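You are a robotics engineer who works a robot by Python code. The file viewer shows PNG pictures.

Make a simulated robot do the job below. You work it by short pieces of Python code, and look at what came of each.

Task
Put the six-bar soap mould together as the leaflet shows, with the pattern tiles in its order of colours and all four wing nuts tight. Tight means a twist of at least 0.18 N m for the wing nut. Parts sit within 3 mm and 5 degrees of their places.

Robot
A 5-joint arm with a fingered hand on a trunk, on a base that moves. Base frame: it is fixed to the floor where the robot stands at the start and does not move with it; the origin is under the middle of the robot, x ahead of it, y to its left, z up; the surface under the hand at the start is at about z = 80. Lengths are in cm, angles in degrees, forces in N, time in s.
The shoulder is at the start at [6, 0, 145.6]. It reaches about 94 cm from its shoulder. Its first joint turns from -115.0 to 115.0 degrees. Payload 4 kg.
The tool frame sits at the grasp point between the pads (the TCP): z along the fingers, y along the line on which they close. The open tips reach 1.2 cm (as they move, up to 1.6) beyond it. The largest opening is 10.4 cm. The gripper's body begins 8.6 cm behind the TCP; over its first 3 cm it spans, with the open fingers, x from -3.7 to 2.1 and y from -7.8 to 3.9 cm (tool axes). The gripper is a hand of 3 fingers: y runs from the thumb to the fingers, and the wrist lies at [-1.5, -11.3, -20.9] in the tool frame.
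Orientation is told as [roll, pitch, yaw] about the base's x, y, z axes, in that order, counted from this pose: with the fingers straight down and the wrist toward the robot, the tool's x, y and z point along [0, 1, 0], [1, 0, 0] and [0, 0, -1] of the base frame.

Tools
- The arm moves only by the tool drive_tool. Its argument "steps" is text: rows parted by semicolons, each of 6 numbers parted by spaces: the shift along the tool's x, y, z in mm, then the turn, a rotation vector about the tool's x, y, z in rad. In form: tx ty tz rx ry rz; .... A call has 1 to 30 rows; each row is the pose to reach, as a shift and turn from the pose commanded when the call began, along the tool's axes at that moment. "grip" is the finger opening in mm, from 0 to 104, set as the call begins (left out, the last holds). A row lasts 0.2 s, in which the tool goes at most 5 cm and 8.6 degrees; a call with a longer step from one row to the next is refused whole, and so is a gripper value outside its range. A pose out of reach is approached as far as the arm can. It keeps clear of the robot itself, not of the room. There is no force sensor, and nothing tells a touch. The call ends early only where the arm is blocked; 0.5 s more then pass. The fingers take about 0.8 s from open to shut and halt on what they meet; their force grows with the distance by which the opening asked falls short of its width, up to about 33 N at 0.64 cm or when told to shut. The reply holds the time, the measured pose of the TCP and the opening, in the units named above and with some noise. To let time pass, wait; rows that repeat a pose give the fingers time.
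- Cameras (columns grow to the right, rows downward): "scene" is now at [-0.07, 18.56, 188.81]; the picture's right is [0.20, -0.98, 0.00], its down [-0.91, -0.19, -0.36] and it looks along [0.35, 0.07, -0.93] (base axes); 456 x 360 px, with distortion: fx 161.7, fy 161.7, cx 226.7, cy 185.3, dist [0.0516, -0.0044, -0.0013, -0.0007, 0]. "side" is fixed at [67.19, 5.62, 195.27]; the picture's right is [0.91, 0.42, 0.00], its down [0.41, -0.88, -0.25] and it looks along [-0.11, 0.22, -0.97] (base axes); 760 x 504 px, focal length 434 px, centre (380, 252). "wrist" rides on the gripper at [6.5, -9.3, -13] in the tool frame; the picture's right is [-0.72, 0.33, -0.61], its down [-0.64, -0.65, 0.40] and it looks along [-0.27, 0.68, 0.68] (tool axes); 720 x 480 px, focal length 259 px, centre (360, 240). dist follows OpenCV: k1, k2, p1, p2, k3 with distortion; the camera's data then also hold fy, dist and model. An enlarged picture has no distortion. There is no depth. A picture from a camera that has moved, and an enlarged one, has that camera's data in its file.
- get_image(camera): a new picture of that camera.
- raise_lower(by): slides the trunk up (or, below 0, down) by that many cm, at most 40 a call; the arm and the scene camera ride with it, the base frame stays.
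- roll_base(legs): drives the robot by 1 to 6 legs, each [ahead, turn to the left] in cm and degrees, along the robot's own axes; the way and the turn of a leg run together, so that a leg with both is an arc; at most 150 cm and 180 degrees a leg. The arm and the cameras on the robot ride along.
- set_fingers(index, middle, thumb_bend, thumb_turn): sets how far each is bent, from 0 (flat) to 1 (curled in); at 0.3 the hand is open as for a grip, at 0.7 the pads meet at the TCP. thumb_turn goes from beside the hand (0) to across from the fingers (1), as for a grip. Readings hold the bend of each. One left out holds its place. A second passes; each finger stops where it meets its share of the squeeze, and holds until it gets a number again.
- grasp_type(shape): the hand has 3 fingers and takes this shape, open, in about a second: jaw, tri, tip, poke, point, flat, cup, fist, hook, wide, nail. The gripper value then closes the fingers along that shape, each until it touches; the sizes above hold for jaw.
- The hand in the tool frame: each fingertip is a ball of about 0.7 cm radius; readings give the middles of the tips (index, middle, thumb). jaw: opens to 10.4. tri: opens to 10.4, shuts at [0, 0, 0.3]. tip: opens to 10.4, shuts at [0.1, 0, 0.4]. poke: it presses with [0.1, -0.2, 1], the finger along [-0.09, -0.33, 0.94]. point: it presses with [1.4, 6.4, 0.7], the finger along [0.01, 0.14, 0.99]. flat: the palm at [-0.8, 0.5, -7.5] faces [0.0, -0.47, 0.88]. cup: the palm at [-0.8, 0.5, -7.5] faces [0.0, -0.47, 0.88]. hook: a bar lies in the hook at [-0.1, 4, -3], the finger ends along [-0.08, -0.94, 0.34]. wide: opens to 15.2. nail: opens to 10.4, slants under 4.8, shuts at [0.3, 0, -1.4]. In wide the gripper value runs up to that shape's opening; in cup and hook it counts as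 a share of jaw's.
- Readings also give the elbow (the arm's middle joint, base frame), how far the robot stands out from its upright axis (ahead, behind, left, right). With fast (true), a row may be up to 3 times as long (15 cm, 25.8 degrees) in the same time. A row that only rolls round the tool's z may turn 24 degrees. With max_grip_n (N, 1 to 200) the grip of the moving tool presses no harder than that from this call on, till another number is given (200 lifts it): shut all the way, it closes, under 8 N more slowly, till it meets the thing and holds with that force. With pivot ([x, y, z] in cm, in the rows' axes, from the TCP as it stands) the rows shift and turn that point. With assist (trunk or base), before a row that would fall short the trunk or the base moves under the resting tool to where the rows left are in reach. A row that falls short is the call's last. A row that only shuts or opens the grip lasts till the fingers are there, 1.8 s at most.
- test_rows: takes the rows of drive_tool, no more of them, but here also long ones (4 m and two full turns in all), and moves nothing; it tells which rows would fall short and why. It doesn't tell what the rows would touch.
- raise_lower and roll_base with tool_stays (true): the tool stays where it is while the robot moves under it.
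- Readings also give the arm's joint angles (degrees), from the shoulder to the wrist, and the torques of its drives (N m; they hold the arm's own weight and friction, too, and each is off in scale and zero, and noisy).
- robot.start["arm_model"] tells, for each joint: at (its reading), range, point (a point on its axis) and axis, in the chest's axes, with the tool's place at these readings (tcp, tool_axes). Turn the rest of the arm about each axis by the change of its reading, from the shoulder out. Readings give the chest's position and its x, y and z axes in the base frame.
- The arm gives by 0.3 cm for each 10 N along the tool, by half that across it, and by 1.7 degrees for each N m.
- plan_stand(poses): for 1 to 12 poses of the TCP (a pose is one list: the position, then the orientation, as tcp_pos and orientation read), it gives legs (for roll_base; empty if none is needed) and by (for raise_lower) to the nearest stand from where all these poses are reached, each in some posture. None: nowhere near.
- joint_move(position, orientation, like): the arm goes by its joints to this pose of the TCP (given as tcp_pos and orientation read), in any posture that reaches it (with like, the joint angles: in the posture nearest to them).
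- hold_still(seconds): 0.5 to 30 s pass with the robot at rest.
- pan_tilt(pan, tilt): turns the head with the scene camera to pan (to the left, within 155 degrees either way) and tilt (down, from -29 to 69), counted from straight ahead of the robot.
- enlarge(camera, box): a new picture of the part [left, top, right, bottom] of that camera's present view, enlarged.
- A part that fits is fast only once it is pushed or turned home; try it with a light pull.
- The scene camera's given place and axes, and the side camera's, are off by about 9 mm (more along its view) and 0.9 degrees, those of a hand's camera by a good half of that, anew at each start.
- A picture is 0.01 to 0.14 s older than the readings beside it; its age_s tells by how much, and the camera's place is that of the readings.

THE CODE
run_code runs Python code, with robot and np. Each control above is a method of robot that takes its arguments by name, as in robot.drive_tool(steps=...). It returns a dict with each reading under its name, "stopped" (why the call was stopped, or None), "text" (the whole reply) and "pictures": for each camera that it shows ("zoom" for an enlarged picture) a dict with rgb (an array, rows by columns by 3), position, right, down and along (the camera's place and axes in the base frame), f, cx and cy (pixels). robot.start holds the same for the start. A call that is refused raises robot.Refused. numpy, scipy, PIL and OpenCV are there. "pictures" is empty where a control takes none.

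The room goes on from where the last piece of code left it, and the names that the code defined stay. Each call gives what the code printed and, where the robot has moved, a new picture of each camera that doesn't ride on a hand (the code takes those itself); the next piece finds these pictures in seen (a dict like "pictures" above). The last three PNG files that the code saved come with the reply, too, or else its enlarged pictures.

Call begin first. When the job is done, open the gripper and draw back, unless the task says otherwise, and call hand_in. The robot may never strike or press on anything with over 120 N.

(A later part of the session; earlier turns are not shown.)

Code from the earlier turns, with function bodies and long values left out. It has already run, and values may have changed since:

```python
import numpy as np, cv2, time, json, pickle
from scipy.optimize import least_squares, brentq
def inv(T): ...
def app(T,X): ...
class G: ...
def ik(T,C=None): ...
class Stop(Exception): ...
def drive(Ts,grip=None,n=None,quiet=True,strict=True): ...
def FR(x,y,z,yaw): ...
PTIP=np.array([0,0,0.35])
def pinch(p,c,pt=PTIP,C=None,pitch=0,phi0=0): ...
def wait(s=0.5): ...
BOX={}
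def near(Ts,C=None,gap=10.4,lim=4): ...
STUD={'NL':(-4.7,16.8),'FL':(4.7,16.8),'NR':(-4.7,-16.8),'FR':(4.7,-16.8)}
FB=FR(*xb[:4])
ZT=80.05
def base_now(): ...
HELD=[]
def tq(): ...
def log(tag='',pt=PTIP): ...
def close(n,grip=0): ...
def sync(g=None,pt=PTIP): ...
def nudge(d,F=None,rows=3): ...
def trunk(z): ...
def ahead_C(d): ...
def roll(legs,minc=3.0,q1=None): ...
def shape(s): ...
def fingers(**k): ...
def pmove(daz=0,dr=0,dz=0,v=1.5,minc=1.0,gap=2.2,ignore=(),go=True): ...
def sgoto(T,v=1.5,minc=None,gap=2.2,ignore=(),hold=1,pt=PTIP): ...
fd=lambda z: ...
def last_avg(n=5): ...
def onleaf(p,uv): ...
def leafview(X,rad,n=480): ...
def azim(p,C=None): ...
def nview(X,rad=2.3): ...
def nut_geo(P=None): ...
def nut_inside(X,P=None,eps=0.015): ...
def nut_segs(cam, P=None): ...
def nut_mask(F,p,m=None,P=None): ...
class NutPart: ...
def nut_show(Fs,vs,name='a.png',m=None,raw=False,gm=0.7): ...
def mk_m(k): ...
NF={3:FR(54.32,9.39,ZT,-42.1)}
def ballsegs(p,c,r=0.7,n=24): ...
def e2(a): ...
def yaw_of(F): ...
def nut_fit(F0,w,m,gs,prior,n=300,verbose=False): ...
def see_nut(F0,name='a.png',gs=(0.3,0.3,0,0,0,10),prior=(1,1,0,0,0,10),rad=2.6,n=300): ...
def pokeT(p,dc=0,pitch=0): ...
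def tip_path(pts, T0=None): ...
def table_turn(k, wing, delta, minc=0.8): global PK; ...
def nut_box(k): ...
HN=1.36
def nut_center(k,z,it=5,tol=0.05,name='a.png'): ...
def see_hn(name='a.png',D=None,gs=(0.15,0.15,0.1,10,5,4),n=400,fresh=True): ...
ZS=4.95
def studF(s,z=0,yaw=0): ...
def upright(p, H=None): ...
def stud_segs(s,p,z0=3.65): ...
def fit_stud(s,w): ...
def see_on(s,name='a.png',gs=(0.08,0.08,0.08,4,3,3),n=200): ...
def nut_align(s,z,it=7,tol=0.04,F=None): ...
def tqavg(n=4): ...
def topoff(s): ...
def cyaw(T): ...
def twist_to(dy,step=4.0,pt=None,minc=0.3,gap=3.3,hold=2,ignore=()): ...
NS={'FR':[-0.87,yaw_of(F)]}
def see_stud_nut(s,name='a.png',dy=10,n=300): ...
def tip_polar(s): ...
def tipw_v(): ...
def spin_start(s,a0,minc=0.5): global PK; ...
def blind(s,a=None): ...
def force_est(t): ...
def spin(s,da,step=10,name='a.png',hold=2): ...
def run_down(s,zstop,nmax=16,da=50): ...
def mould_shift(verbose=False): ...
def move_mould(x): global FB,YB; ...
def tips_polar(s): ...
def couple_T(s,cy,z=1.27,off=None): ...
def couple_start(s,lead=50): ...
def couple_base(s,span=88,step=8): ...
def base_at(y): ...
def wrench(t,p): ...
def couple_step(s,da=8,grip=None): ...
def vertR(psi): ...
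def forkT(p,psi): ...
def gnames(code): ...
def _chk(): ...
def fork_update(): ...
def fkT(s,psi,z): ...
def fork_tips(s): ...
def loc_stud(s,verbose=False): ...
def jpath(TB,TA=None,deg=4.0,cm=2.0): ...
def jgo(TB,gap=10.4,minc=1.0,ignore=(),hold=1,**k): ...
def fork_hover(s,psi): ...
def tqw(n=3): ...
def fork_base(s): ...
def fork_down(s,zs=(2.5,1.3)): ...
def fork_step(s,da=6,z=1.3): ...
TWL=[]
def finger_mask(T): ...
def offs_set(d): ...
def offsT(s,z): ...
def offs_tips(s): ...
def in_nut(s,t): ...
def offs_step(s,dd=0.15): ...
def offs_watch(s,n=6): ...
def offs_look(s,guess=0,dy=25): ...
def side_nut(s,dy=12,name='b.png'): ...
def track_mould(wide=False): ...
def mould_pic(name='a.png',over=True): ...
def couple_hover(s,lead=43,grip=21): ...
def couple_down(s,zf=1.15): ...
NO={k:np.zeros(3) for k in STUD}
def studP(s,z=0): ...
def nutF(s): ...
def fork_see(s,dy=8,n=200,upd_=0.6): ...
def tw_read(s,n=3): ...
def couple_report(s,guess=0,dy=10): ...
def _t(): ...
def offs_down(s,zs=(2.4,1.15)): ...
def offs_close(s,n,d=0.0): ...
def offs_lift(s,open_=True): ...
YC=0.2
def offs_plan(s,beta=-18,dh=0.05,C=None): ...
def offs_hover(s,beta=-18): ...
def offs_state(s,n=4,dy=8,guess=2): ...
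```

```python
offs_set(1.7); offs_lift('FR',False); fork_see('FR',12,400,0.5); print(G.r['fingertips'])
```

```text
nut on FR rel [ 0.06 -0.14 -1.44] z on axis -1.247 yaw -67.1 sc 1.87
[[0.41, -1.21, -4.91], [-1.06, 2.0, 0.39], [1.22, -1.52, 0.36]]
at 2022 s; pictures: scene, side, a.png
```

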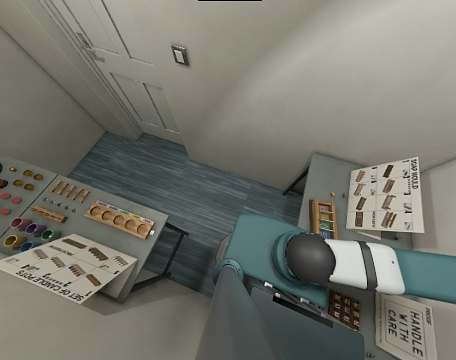

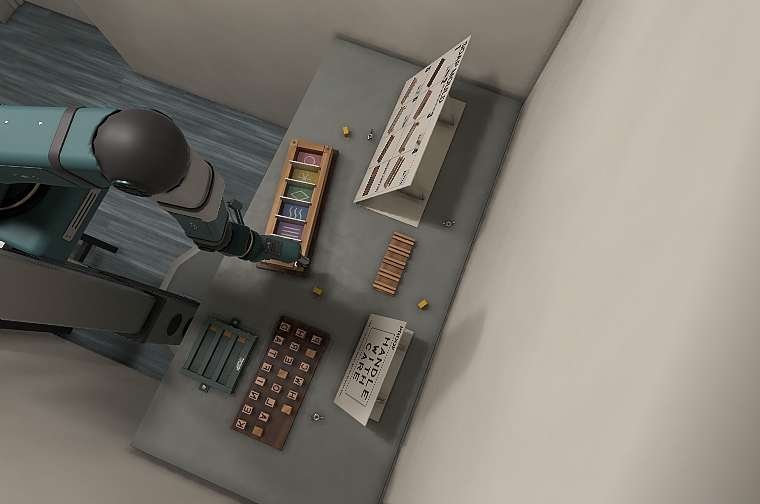

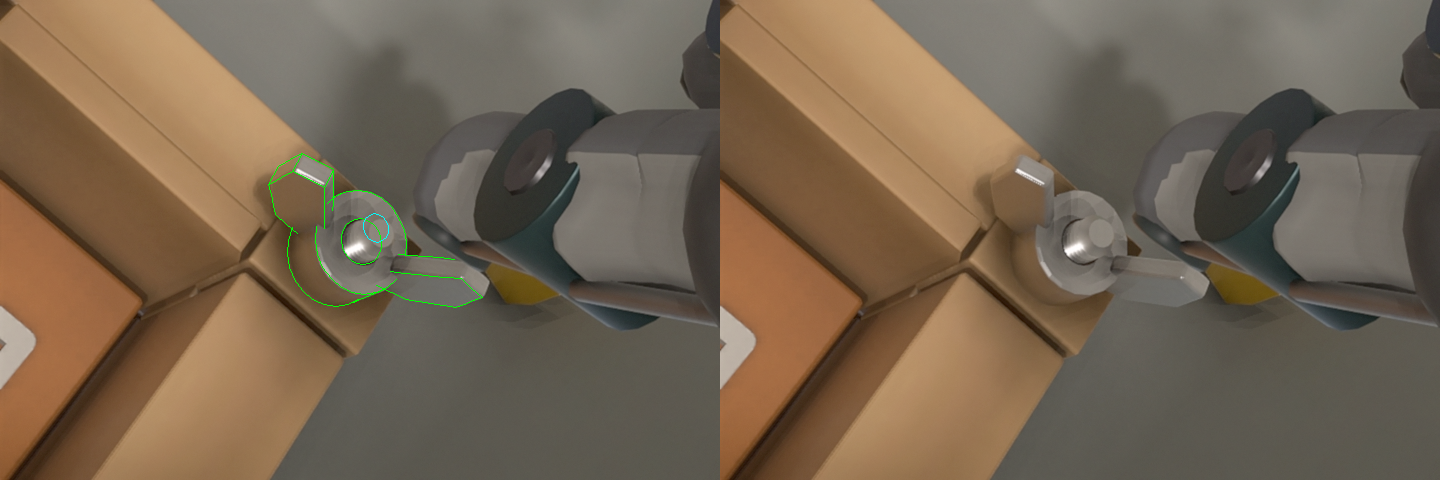

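```python
def base_for(s,az,lo=-1,hi=48):
    y=base_now()[1]; f=lambda d: azim(studP(s),ahead_C(d))-az
    a,b=lo-y,hi-y
    while azim(studP(s),ahead_C(b))<-13: b-=0.5
    if f(a)<0: return a
    if f(b)>0: return b
    return brentq(f,a,b)
def offs_stroke(s,beta=-28,turn=0.94,n=22,d=0.35,z=1.12,move=True):
    if move:
        cy=(NS[s][1]+90+beta-10+90)%180-90+10; dd=base_for(s,cy)
        if abs(dd)>4:
            drive([G.Tc]); p=app(G.Tc,PTIP); 
            if p[2]<studP(s,6)[2]: pmove(dz=studP(s,6.5)[2]-p[2],minc=0.3,gap=2.2)
            roll([[dd,0]]); trunk(140)
    fingers(thumb_turn=turn,thumb_bend=0.6,middle=0.58); wait(0.5)
    offs_hover(s,beta); offs_down(s,(2.4,z))
    tn=np.array(in_nut(s,offs_tips(s)))
    if np.abs(tn[:,1]).min()<0.85 or np.abs(tn[:,0]).max()>2.05: raise Stop('tips badly placed')
    y0=NS[s][1]; drive([G.Tc],n=n); offs_set(d); offs_watch(s,3); offs_state(s,5,12,6); tw=G.tw
    offs_set(1.8); offs_lift(s,False); track_mould(); NS[s][1]=y0-10; fork_see(s,16,500,0.5); print('== stroke %.1f -> %.1f twist %.3f'%(y0,NS[s][1],tw)); return tw
offs_stroke('FR')
```

```text
pmove {}
legs [[15.9, 0.0]] margins {'right': 4.7, 'left': 37.4, 'table': 2.9, 't2': 25.7, 'leg': 5.2} q1 77 arm {'leaf': 7.9, 'studNR': 6.2, 'studFR': 5.5, 'endR': 6.9, 'barN': 7.4, 'barF': 6.9, 'din0': 5.6, 'din1': 5.6, 'din2': 5.7, 'din3': 7.5}
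base [ 0.57 16.66 93.8 ]
[[0.41, -1.21, -4.91], [-1.14, 2.02, 0.37], [0.81, -1.59, 0.44]]
az -5.4 cy -5.1 pitch -1 lean -1.7 err 0.01
jgo {}
  nut on FR rel [ 0.04 -0.13 -1.45] z on axis -1.245 yaw -67.0 sc 1.84
az -5.4 cy -5.0 pitch -1 lean -1.8 err 0.01
{'studFR': 0.7, 'tiles': 2.9, 'endR': 0.4, 'barF': 0.3}
jgo {'studFR': 1.5, 'endR': 2.6, 'barF': 2.6}
   tips in nut [[-1.61, -1.22, 3.22], [1.8, 1.05, 3.44]]
   tips in nut [[-1.71, -1.01, 2.25], [1.71, 1.26, 2.44]] [0.1  0.05 0.05]
   tips in nut [[-1.71, -1.13, 2.14], [1.71, 1.14, 2.33]] [-0.02  0.   -0.06]
   tips in nut [[-1.79, -1.11, 1.05], [1.62, 1.16, 1.23]] [-0.03  0.09  0.13]
   tips in nut [[-1.67, -1.12, 0.91], [1.75, 1.15, 1.1]] [ 0.01 -0.02 -0.01]
   t 2038.7 mid [-1.31, 1.33, 0.62] thumb [0.96, -0.6, 0.22] twist 0.31 force [ 3.   2.  -1.5] roll 0.34
   t 2039.2 mid [-1.31, 1.33, 0.62] thumb [0.88, -0.5, 0.22] twist 0.43 force [ 2.9  1.5 -0.3] roll 0.42
   t 2039.7 mid [-1.31, 1.33, 0.62] thumb [0.88, -0.5, 0.22] twist 0.46 force [ 2.6  1.  -1. ] roll 0.42
  twist 0.416 force [ 2.7  1.1 -0.6] | nut -73.0 (0.0) | tips [[-1.34, -0.37, 1.16], [1.39, 0.53, 0.86]] | mid [-1.31, 1.33, 0.62] thumb [0.88, -0.5, 0.22] jit [0. 0.]
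  mould vs start [[0.26, -0.98, -0.0], [0.0, 0.0, -0.23]]
  nut on FR rel [ 0.03 -0.14 -1.45] z on axis -1.244 yaw -81.7 sc 1.88
== stroke -67.0 -> -81.7 twist 0.416
at 2045 s; pictures: scene, side, a.png
```

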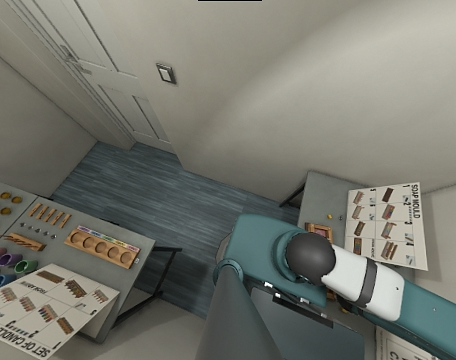

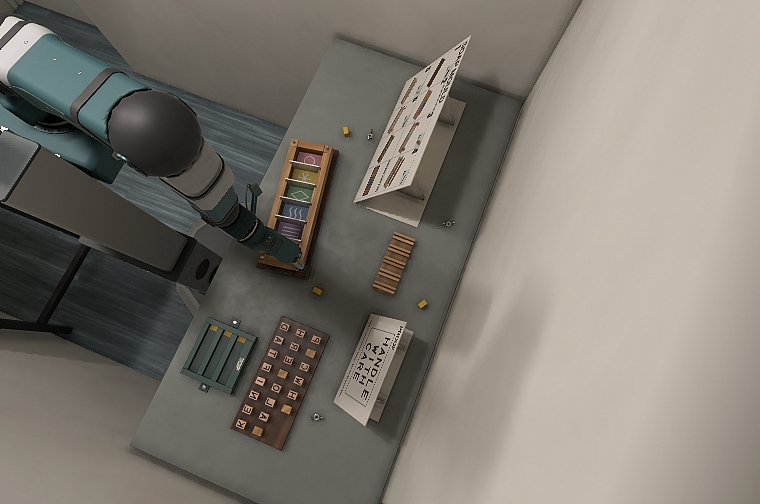

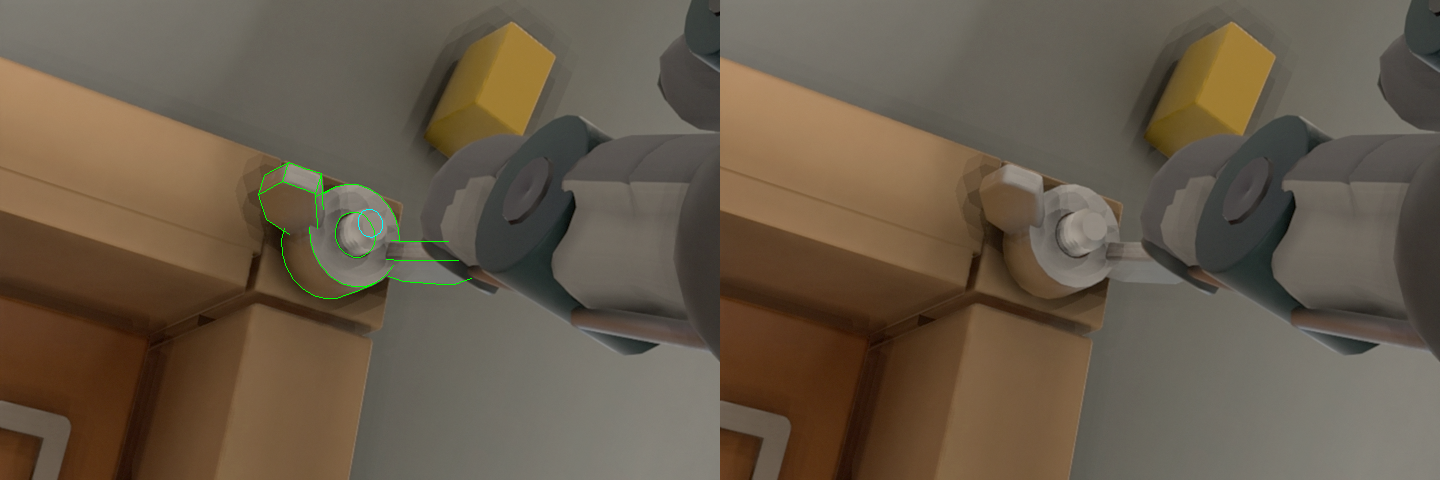

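```python
def on_box(s):
    F=nutF(s); BOX['on'+s]=(F,[-1.7,-0.15,0],[1.7,0.15,1.8]); BOX['on'+s+'h']=(F,[-0.75,-0.75,0],[0.75,0.75,0.8])
on_box('FR'); HELD[:]=[]
def _t():
    pmove(dz=6,minc=1,gap=2.2); drive([G.Tc],n=200); shape('jaw'); shape('poke'); wait(0.5); print(G.r['fingertips'])
    roll([[-18.5,0]]); trunk(140)
    p=np.array([59.6,-13,ZT]); print(azim(p))
    T=pinch(p+[-1.5,0,12],azim(p)+4); print(np.round(ik(T),1)); jgo(T,gap=0.5,minc=1.5); sync()
    jgo(pinch(p+[-1.5,-1,5.5],azim(p)+4),gap=0.5,minc=1.0,hold=2)
    NF[4]=see_nut(FR(59.6,-13,ZT,27),gs=(0.6,0.6,0,0,0,12),n=900); nut_box(4)
_t()
```

```text
pmove {}
[[0.15, 0.09, 0.36], [-0.83, -0.42, -4.8], [0.73, -0.24, -3.95]]
legs [[-18.5, 0.0]] margins {'right': 2.5, 'left': 37.1, 'table': 2.4, 't2': 26.2, 'leg': 3.0} q1 101 arm {}
base [ 1.19 -1.28 93.4 ]
-16.331943496677958
[111.3  74.1  87.  -18.3  -6.8]
jgo {}
Traceback (most recent call last):
  File "code298", line 12, in <module>
    _t()
    ~~^^
  File "code298", line 10, in _t
    jgo(pinch(p+[-1.5,-1,5.5],azim(p)+4),gap=0.5,minc=1.0,hold=2)
    ~~~^^^^^^^^^^^^^^^^^^^^^^^^^^^^^^^^^^^^^^^^^^^^^^^^^^^^^^^^^^
  File "code277", line 11, in jgo
    Ts=jpath(TB,**k); checkq(Ts); nr=near(Ts,gap=gap,lim=4); print('jgo',nr)
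                      ~~~~~~^^^^
Stop: joint limit [112.    83.22  78.2  -18.66  -7.67] at [ 58.16 -13.83  86.9 ]
at 2056 s; pictures: scene, side
```

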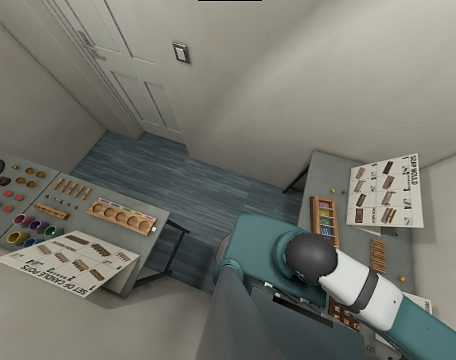

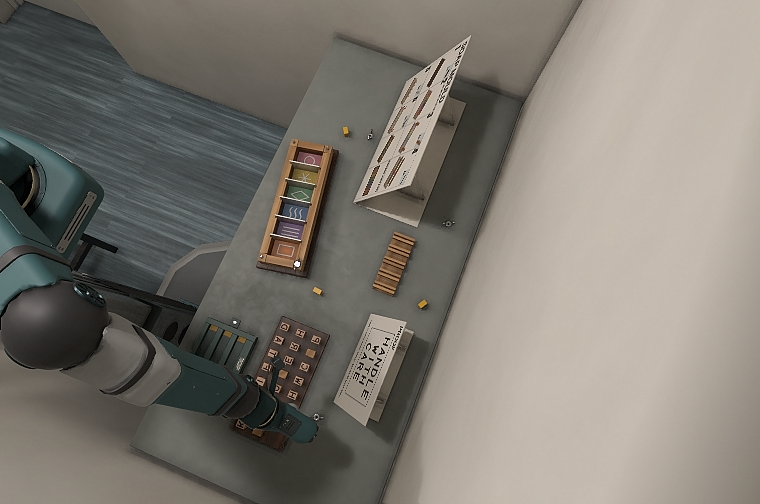

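```python
def _t():
    roll([[0,-4]]); trunk(140); p=np.array([59.6,-13,ZT])
    jgo(pinch(p+[-1.5,-1,5.5],azim(p)+4),gap=0.5,minc=1.0,hold=2); sync()
    NF[4]=see_nut(FR(59.6,-13,ZT,27),gs=(0.6,0.6,0,0,0,12),n=900); nut_box(4); print(azim(NF[4][:3,3]))
_t()
```

```text
legs [[0, -4]] margins {'right': 3.1, 'left': 55.0, 'table': 3.1, 't2': 26.2, 'leg': 3.7} q1 111 arm {'proof': 6.1, 'letters': 7.5}
base [ 1.02 -1.76 89.9 ]
jgo {'nut4': 3.0, 'letters': 3.4, 'hub4': 3.8}
  nut pos [ 59.11 -12.87  80.05] rpy [ 0.   0.  27.2] sc 1.89
-16.428745623772397
at 2059 s; pictures: scene, side, a.png
```

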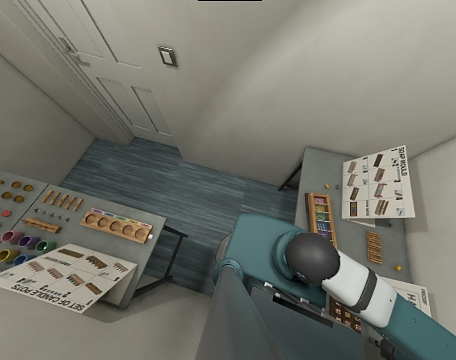

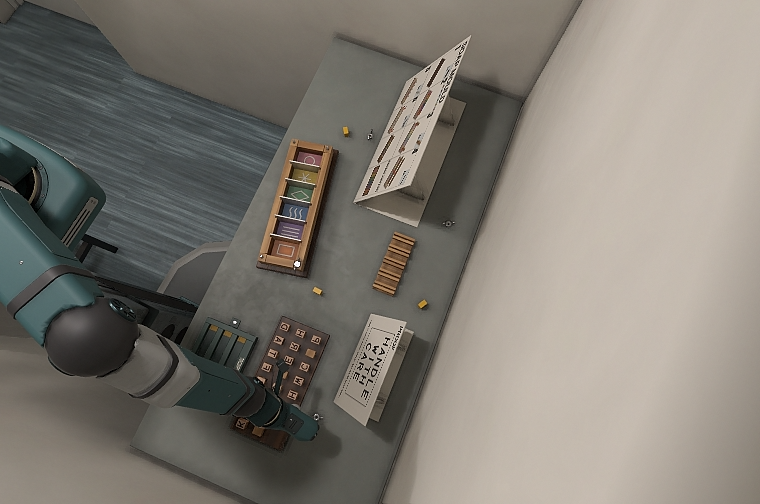

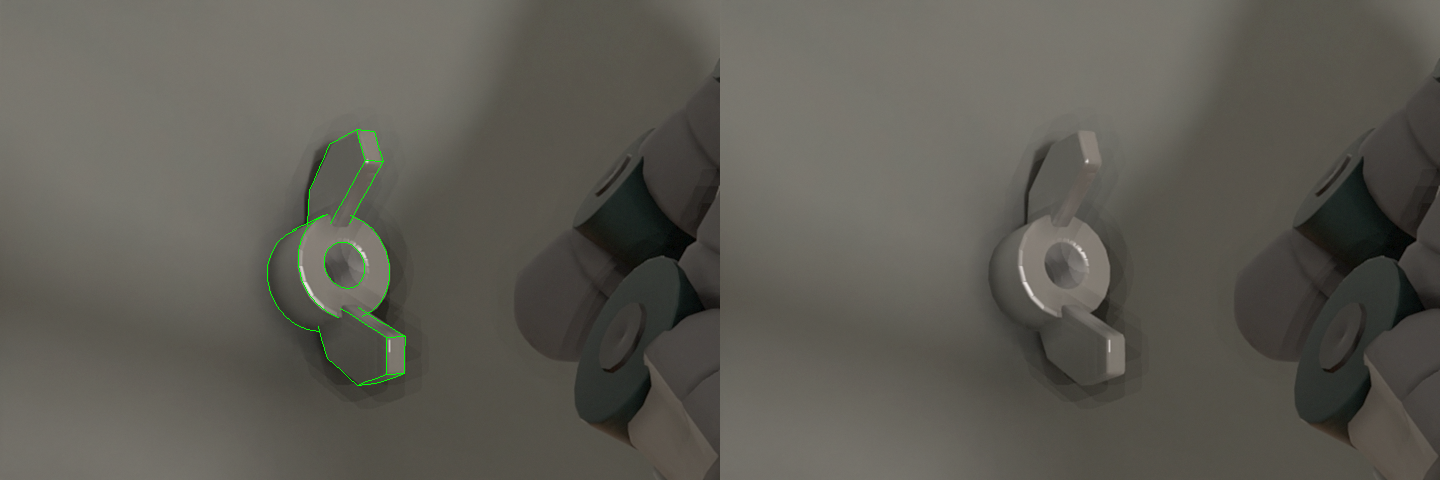

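```python
F=table_turn(4,207,-32); nut_box(4)
```

```text
{'type': 1.3, 'nut4': -0.7, 'letters': 1.4, 'hub4': -0.3, 'table': 0.5}
  nut pos [ 58.65 -12.55  80.05] rpy [ 0.   0.  -3.8] sc 1.77
at 2065 s; pictures: scene, side, a.png
```

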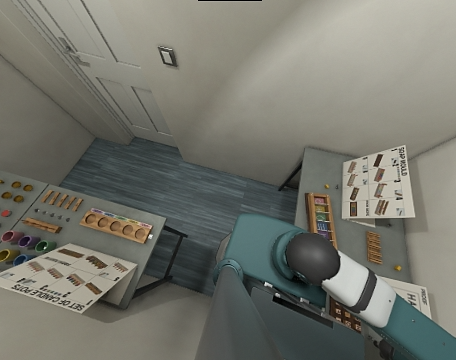

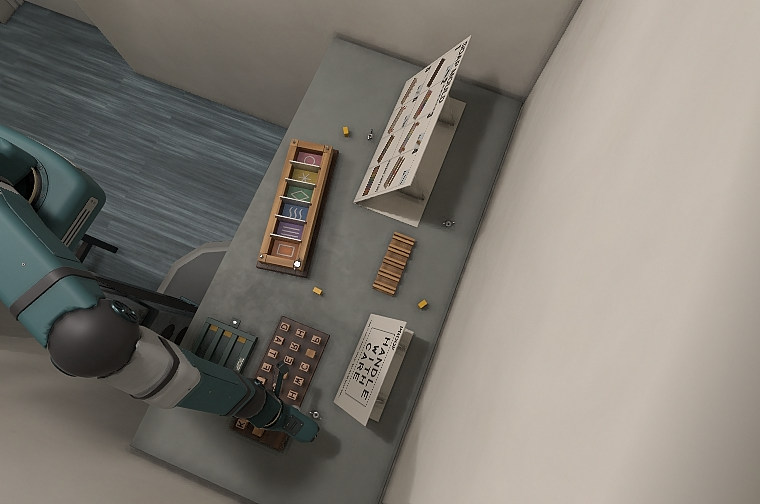

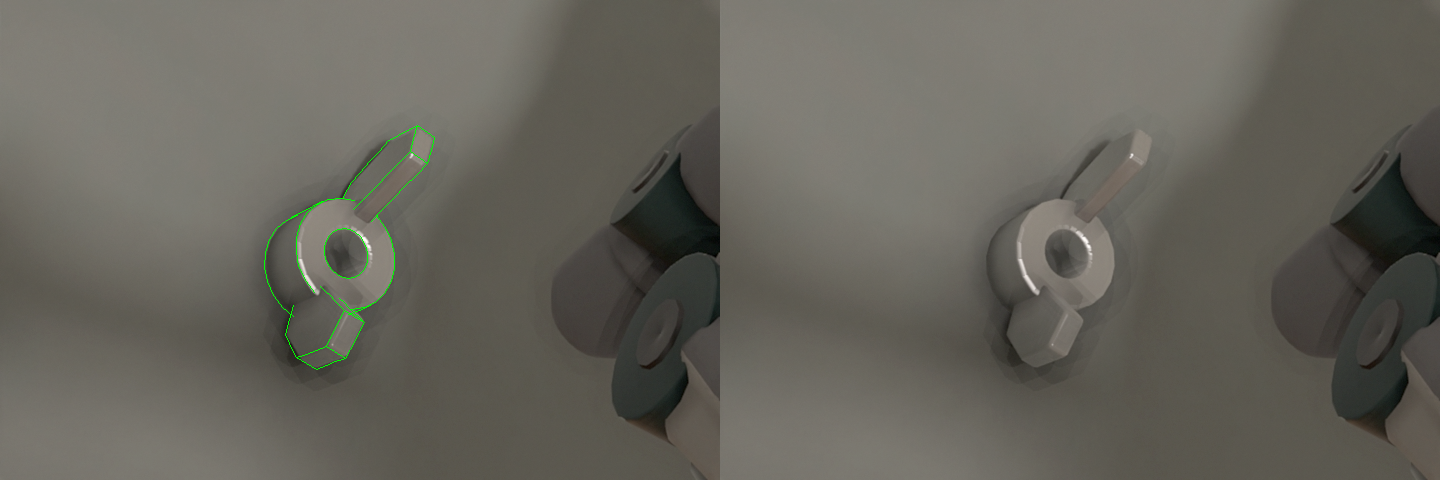

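```python
def nut_hover(k,grip=42):
    pmove(dz=5,minc=0.5,gap=0.5); shape('jaw'); shape('tip'); drive([G.Tc]*3,grip=grip,n=20); wait(0.5); print(G.r['fingertips'])
    cy=azim(NF[k][:3,3]); cy=cy+(yaw_of(NF[k])-cy+90)%180-90; NF[k]=FR(*NF[k][:3,3],cy)
    jgo(pinch(app(NF[k],[0,0,3.6]),cy),gap=grip/10,minc=0.5,hold=2); sync()
    F,ok=nut_center(k,3.0,it=3,tol=0.1); print(near([pinch(app(NF[k],[0,0,HN]),yaw_of(NF[k]))],gap=grip/10,lim=3))
nut_hover(4)
```

```text
pmove {'type': 3.6, 'nut4': 2.5, 'letters': 2.9, 'hub4': 3.3}
[[0.03, 2.85, 0.42], [-0.95, -0.38, -4.67], [0.02, -2.95, 0.3]]
jgo {'proof': 3.9, 'type': 2.0, 'nut4': 1.4, 'letters': 1.6, 'hub4': 2.7, 'table': 2.8}
  nut pos [ 58.85 -12.62  80.04] rpy [ 0.  0. -4.] sc 1.95
  tips [[2.72, -0.17, 3.63], [-3.08, -0.15, 3.75]] yaw -0.2
  nut pos [ 58.81 -12.5   80.03] rpy [ 0.  0. -4.] sc 1.93
  tips [[2.81, -0.02, 3.01], [-2.99, -0.02, 3.12]] yaw 0.0
{'type': 0.7, 'nut4': 0.2, 'letters': 1.3, 'hub4': 1.3, 'table': 0.6}
at 2074 s; pictures: scene, side, a.png
```

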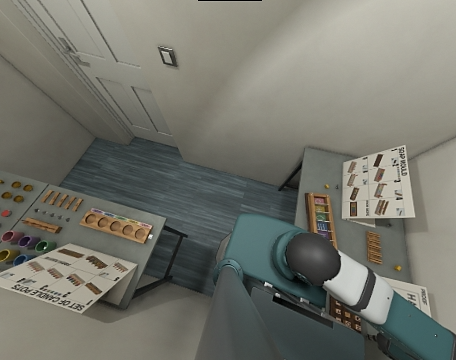

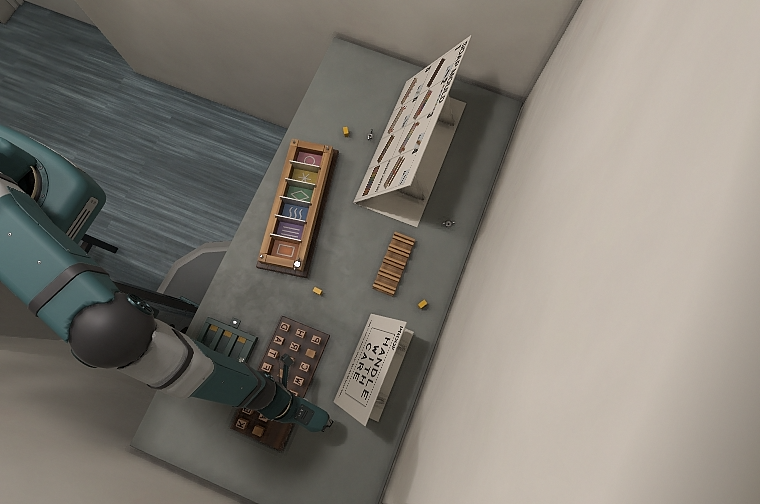

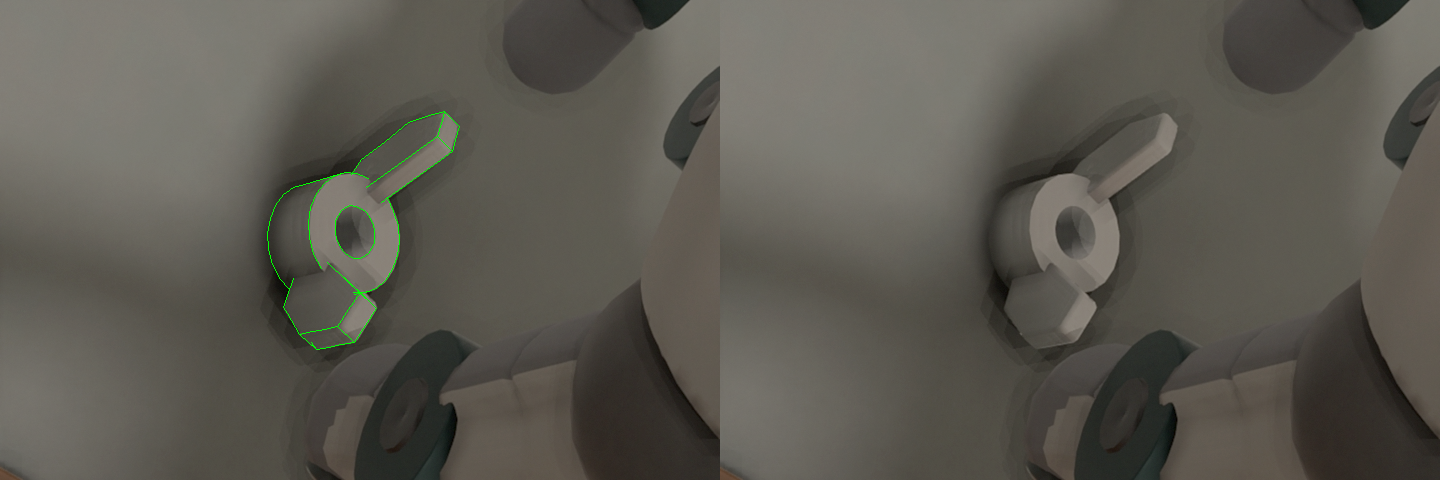

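```python
HN=1.3
def nut_grab(k):
    NF[k][2,3]=ZT; F,ok=nut_center(k,HN,it=7)
    if not ok: raise Stop('not centred')
    G.H0=inv(G.Tp)@F; close(4); log('closed'); t=np.array(G.r['fingertips'])
    if not 4.3<t[0,1]-t[2,1]<5.0: raise Stop('bad pinch')
    F=see_hn(gs=(0.2,0.2,0.05,3,3,4)); G.H0=G.H.copy(); BOX.pop('nut%d'%k); BOX.pop('hub%d'%k)
    pmove(dz=2,v=0.6,minc=-1,gap=3.3); wait(0.5); F=see_hn(); G.H0=G.H.copy(); HELD[:]=[(app(G.H,[0,0,0.4]),0.85)]
nut_grab(4)
```

```text
nut pos [ 58.81 -12.49  80.04] rpy [ 0.  0. -4.] sc 1.93
  tips [[2.82, -0.03, 3.01], [-2.98, -0.02, 3.12]] yaw -0.1
  nut pos [ 58.85 -12.46  80.02] rpy [ 0.   0.  -4.2] sc 1.96
  tips [[2.86, -0.08, 1.1], [-2.94, -0.08, 1.2]] yaw 0.0
  nut pos [ 58.93 -12.43  80.01] rpy [ 0.  0. -4.] sc 1.93
  tips [[2.92, 0.01, 1.23], [-2.88, 0.01, 1.33]] yaw 0.0
closed pt [ 58.97 -12.57  81.25] err [ 0.01 -0.12 -0.22] [-0.01 -0.1  -0.1 ] gap 3.01 tq [ -1.37 -16.03  -3.17  -0.51   0.08] tips [ 0.01  2.31  0.38 -0.85 -0.32 -5.5   0.02 -2.22  0.23]
  in hand pos [ 59.05 -12.51  79.97] rpy [-0.3  0.1 -4.4] tips [[2.25, 0.08, 1.32], [-2.28, 0.07, 1.44]] sc 1.97
pmove {'proof': 3.4, 'type': 1.3, 'letters': 1.8, 'table': 0.8}
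  in hand pos [ 58.96 -12.5   82.15] rpy [-0.5  1.5 -5.1] tips [[2.25, 0.09, 1.35], [-2.28, 0.03, 1.37]] sc 1.88
at 2080 s; pictures: scene, side, a.png
```

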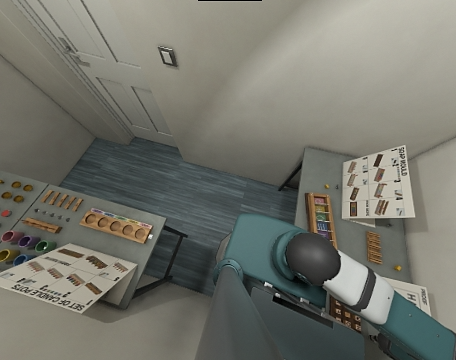

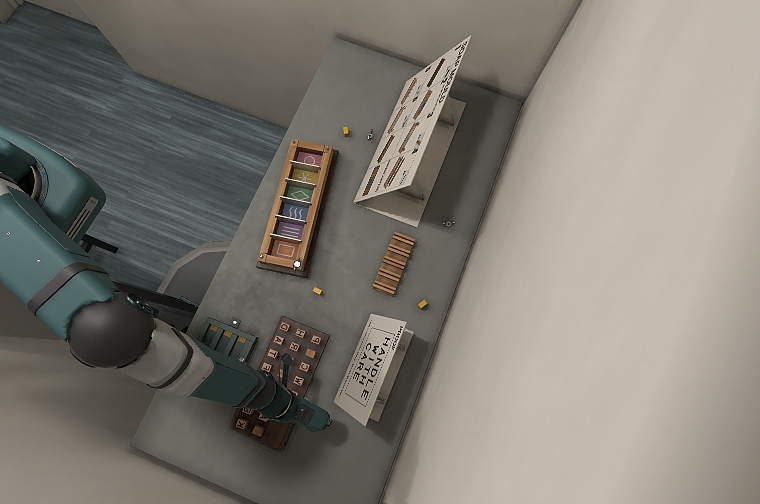

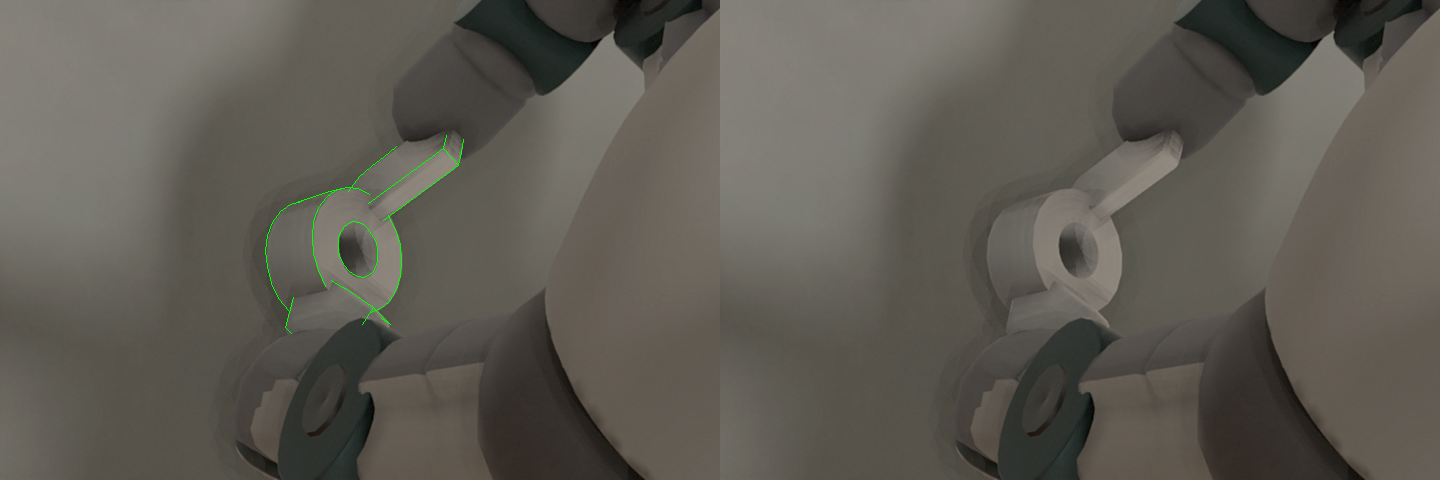

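```python
_studF0=studF
def studF(s,z=0,yaw=0): return FB@FR(STUD[s][0]+SO[s][0],STUD[s][1]+SO[s][1],z,yaw)
SO={k:np.array([0.0,-0.07]) for k in STUD}; SO['FR']=NO['FR'][:2].copy(); NO['FR']=np.zeros(3)
def nut_carry(s):
    jgo(upright(studP(s,3.2)),gap=3.3,minc=1.0,deg=3,cm=1.5); sync(); sgoto(upright(studP(s,1.3)),v=1,minc=0.3,gap=3.3,hold=2)
    for it in range(2):
        F=see_on(s); x=fit_stud(s,G.w); SO[s]=SO[s]+x; print('stud offset',np.round(SO[s],3))
    return see_on(s)
def _t():
    pmove(dz=11,v=1.5,minc=0.5,gap=3.3); pmove(daz=14,dr=-20,v=2.5,minc=1.5,gap=3.3)
    roll([[0,3.8],[10,0]]); trunk(140); print(azim(studP('NR')))
    return nut_carry('NR')
F=_t()
```

```text
pmove {'proof': 3.8, 'type': 2.4, 'letters': 2.3, 'table': 1.8}
pmove {}
legs [[0.0, 3.8], [10.0, 0.0]] margins {'right': 2.6, 'left': 45.5, 'table': 3.2, 't2': 25.5, 'leg': 3.4} q1 92 arm {'studFR': 6.3, 'endR': 7.4, 'barF': 7.4, 'onFR': 5.6, 'onFRh': 6.7}
base [ 0.47  8.07 93.6 ]
4.7377765182814375
jgo {'studNR': 2.4}
sgoto {'studNR': 0.5, 'endR': 2.2, 'barN': 2.2}
  in hand pos [29.01 16.45 88.18] rpy [ 0.  -0.2 15.3] tips [[2.24, 0.07, 1.4], [-2.3, -0.01, 1.34]] sc 1.90
   rel [ 0.06 -0.1   1.17] tilt [-0.2 -0. ] yaw 15.3 tool z 2.54
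stud offset [-0.01 -0.09]
  in hand pos [29.02 16.45 88.18] rpy [-0.1 -0.3 15.2] tips [[2.23, 0.08, 1.4], [-2.31, -0.01, 1.35]] sc 1.90
   rel [ 0.07 -0.09  1.17] tilt [-0.3  0.1] yaw 15.2 tool z 2.54
stud offset [-0.01 -0.09]
  in hand pos [29.02 16.45 88.18] rpy [-0.1 -0.3 15.2] tips [[2.24, 0.07, 1.4], [-2.3, -0.01, 1.35]] sc 1.91
   rel [ 0.07 -0.09  1.17] tilt [-0.3  0.1] yaw 15.2 tool z 2.54
at 2092 s; pictures: scene, side, a.png
```

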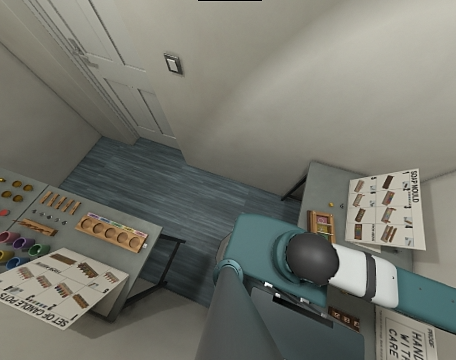

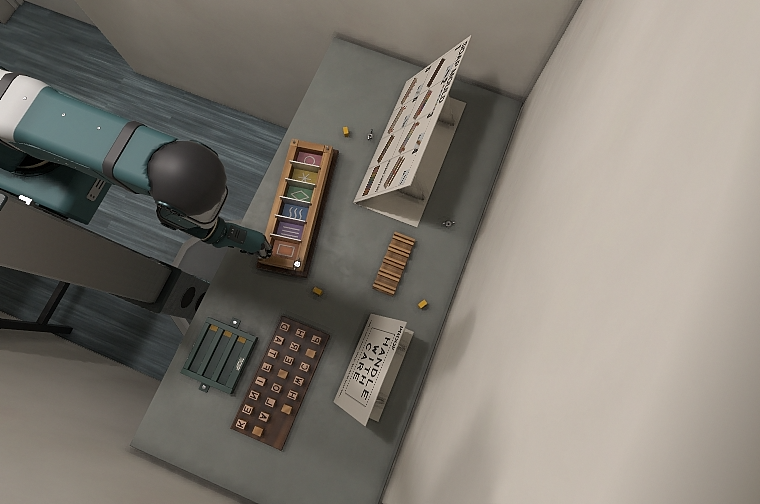

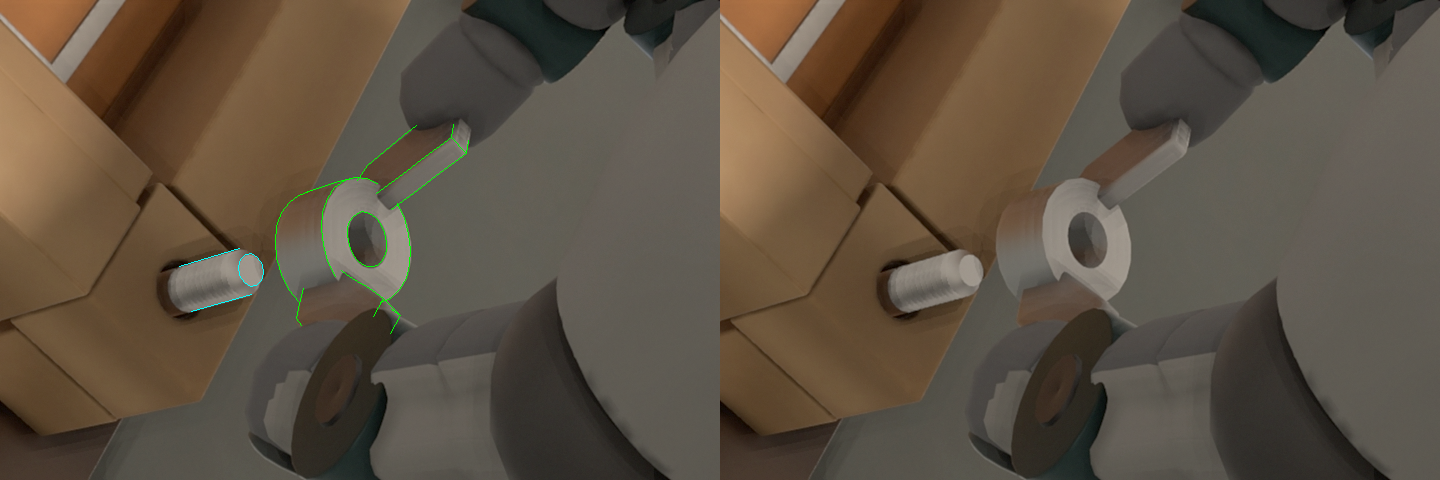

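```python
def topoff(s): return app(inv(studF(s,ZS))@G.Tv@G.H0,[0,0,1.3])
def nut_lower(s,F=None):
    F,ok=nut_align(s,0.25,F=F,it=8,tol=0.05)
    if not ok: raise Stop('not aligned')
    t0_=tqw(2); h0=app(inv(studF(s,ZS))@G.Tv,PTIP)[2]-G.rel[2]
    for k in range(16):
        o=G.rel if G.rel[2]>-0.1 else topoff(s); g=0.6 if G.rel[2]>0.05 else 0.4
        nudge([-o[0]*g,-o[1]*g,-0.11 if (G.rel[2]>-0.2 or G.rel[2]<-0.7) else -0.16]); F=see_on(s); t=np.array(tq())-t0_
        h=app(inv(studF(s,ZS))@G.Tv,PTIP)[2]-G.rel[2]; print('   tq3 %.2f slip %.2f'%(t[3],h0-h))
        if np.abs(G.tilt).max()>6 or t[3]>0.35: raise Stop('caught')
        if h0-h>0.13:
            if G.rel[2]>-0.7: raise Stop('stopped early')
            break
        if G.rel[2]<-1.0: break
    NS[s]=[max(G.rel[2],-0.95),yaw_of(F)]; CAP[s]=yaw_of(F); return F
CAP={'FR':14.0}
F=nut_lower('NR',F)
```

```text
in hand pos [28.9  16.52 87.52] rpy [ 0.3 -0.3 15.4] tips [[2.25, 0.06, 1.38], [-2.29, -0.02, 1.33]] sc 1.95
   rel [-0.03  0.01  0.51] tilt [-0.3 -0.3] yaw 15.4 tool z 1.86
  in hand pos [28.92 16.54 87.27] rpy [ 0.2 -0.3 15.3] tips [[2.25, 0.06, 1.38], [-2.29, -0.02, 1.33]] sc 1.93
   rel [-0.    0.03  0.26] tilt [-0.3 -0.2] yaw 15.3 tool z 1.60
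  in hand pos [28.83 16.52 87.13] rpy [ 0.4 -0.4 14.6] tips [[2.26, 0.07, 1.38], [-2.24, 0.03, 1.34]] sc 1.92
   rel [-0.1   0.03  0.12] tilt [-0.4 -0.4] yaw 14.6 tool z 1.47
   tq3 -0.01 slip -0.00
  in hand pos [28.93 16.56 87.01] rpy [ 0.5 -0.4 14.7] tips [[2.26, 0.06, 1.38], [-2.24, 0.03, 1.34]] sc 1.90
   rel [ 0.01  0.04 -0.  ] tilt [-0.4 -0.5] yaw 14.7 tool z 1.34
   tq3 -0.01 slip 0.00
  in hand pos [28.95 16.56 86.85] rpy [ 0.7 -0.4 14.9] tips [[2.26, 0.06, 1.38], [-2.24, 0.04, 1.34]] sc 1.92
   rel [ 0.03  0.04 -0.17] tilt [-0.4 -0.7] yaw 14.9 tool z 1.18
   tq3 -0.02 slip -0.00
  in hand pos [28.95 16.58 86.73] rpy [ 0.7 -0.5 14.9] tips [[2.27, 0.05, 1.37], [-2.23, 0.04, 1.33]] sc 1.94
   rel [ 0.03  0.05 -0.28] tilt [-0.4 -0.7] yaw 14.9 tool z 1.07
   tq3 0.03 slip 0.01
  in hand pos [29.   16.48 86.61] rpy [ 0.7 -0.4 14.7] tips [[2.27, 0.06, 1.37], [-2.24, 0.03, 1.33]] sc 1.93
   rel [ 0.06 -0.06 -0.4 ] tilt [-0.4 -0.7] yaw 14.7 tool z 0.95
   tq3 -0.03 slip 0.00
  in hand pos [28.98 16.55 86.43] rpy [ 0.6 -0.4 14.7] tips [[2.27, 0.06, 1.37], [-2.23, 0.03, 1.33]] sc 1.94
   rel [ 0.06  0.02 -0.58] tilt [-0.4 -0.6] yaw 14.7 tool z 0.76
   tq3 0.03 slip 0.01
  in hand pos [28.89 16.53 86.27] rpy [ 1.1 -0.5 14.6] tips [[2.27, 0.05, 1.36], [-2.23, 0.02, 1.32]] sc 1.96
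   rel [-0.04  0.02 -0.74] tilt [-0.5 -1.1] yaw 14.6 tool z 0.59
   tq3 0.07 slip 0.02
  in hand pos [28.95 16.53 86.06] rpy [-0.5  0.5 14.6] tips [[2.25, 0.04, 1.42], [-2.25, 0.0, 1.31]] sc 1.97
   rel [ 0.02  0.   -0.95] tilt [0.5 0.5] yaw 14.6 tool z 0.40
   tq3 0.14 slip -0.01
  in hand pos [28.96 16.53 86.05] rpy [-0.4  0.4 14.6] tips [[2.26, 0.04, 1.41], [-2.24, 0.01, 1.3]] sc 1.96
   rel [ 0.03 -0.   -0.96] tilt [0.4 0.4] yaw 14.6 tool z 0.38
   tq3 0.09 slip 0.00
  in hand pos [28.97 16.52 86.04] rpy [-0.4  0.5 14.5] tips [[2.26, 0.05, 1.35], [-2.24, 0.01, 1.23]] sc 1.96
   rel [ 0.03 -0.01 -0.97] tilt [0.5 0.4] yaw 14.5 tool z 0.31
   tq3 0.23 slip 0.06
  in hand pos [28.94 16.52 86.07] rpy [-0.3  0.6 14.6] tips [[2.25, 0.04, 1.27], [-2.25, 0.0, 1.14]] sc 1.95
   rel [ 0.01 -0.   -0.94] tilt [0.6 0.3] yaw 14.6 tool z 0.26
   tq3 0.30 slip 0.15
at 2102 s; pictures: scene, side, a.png
```

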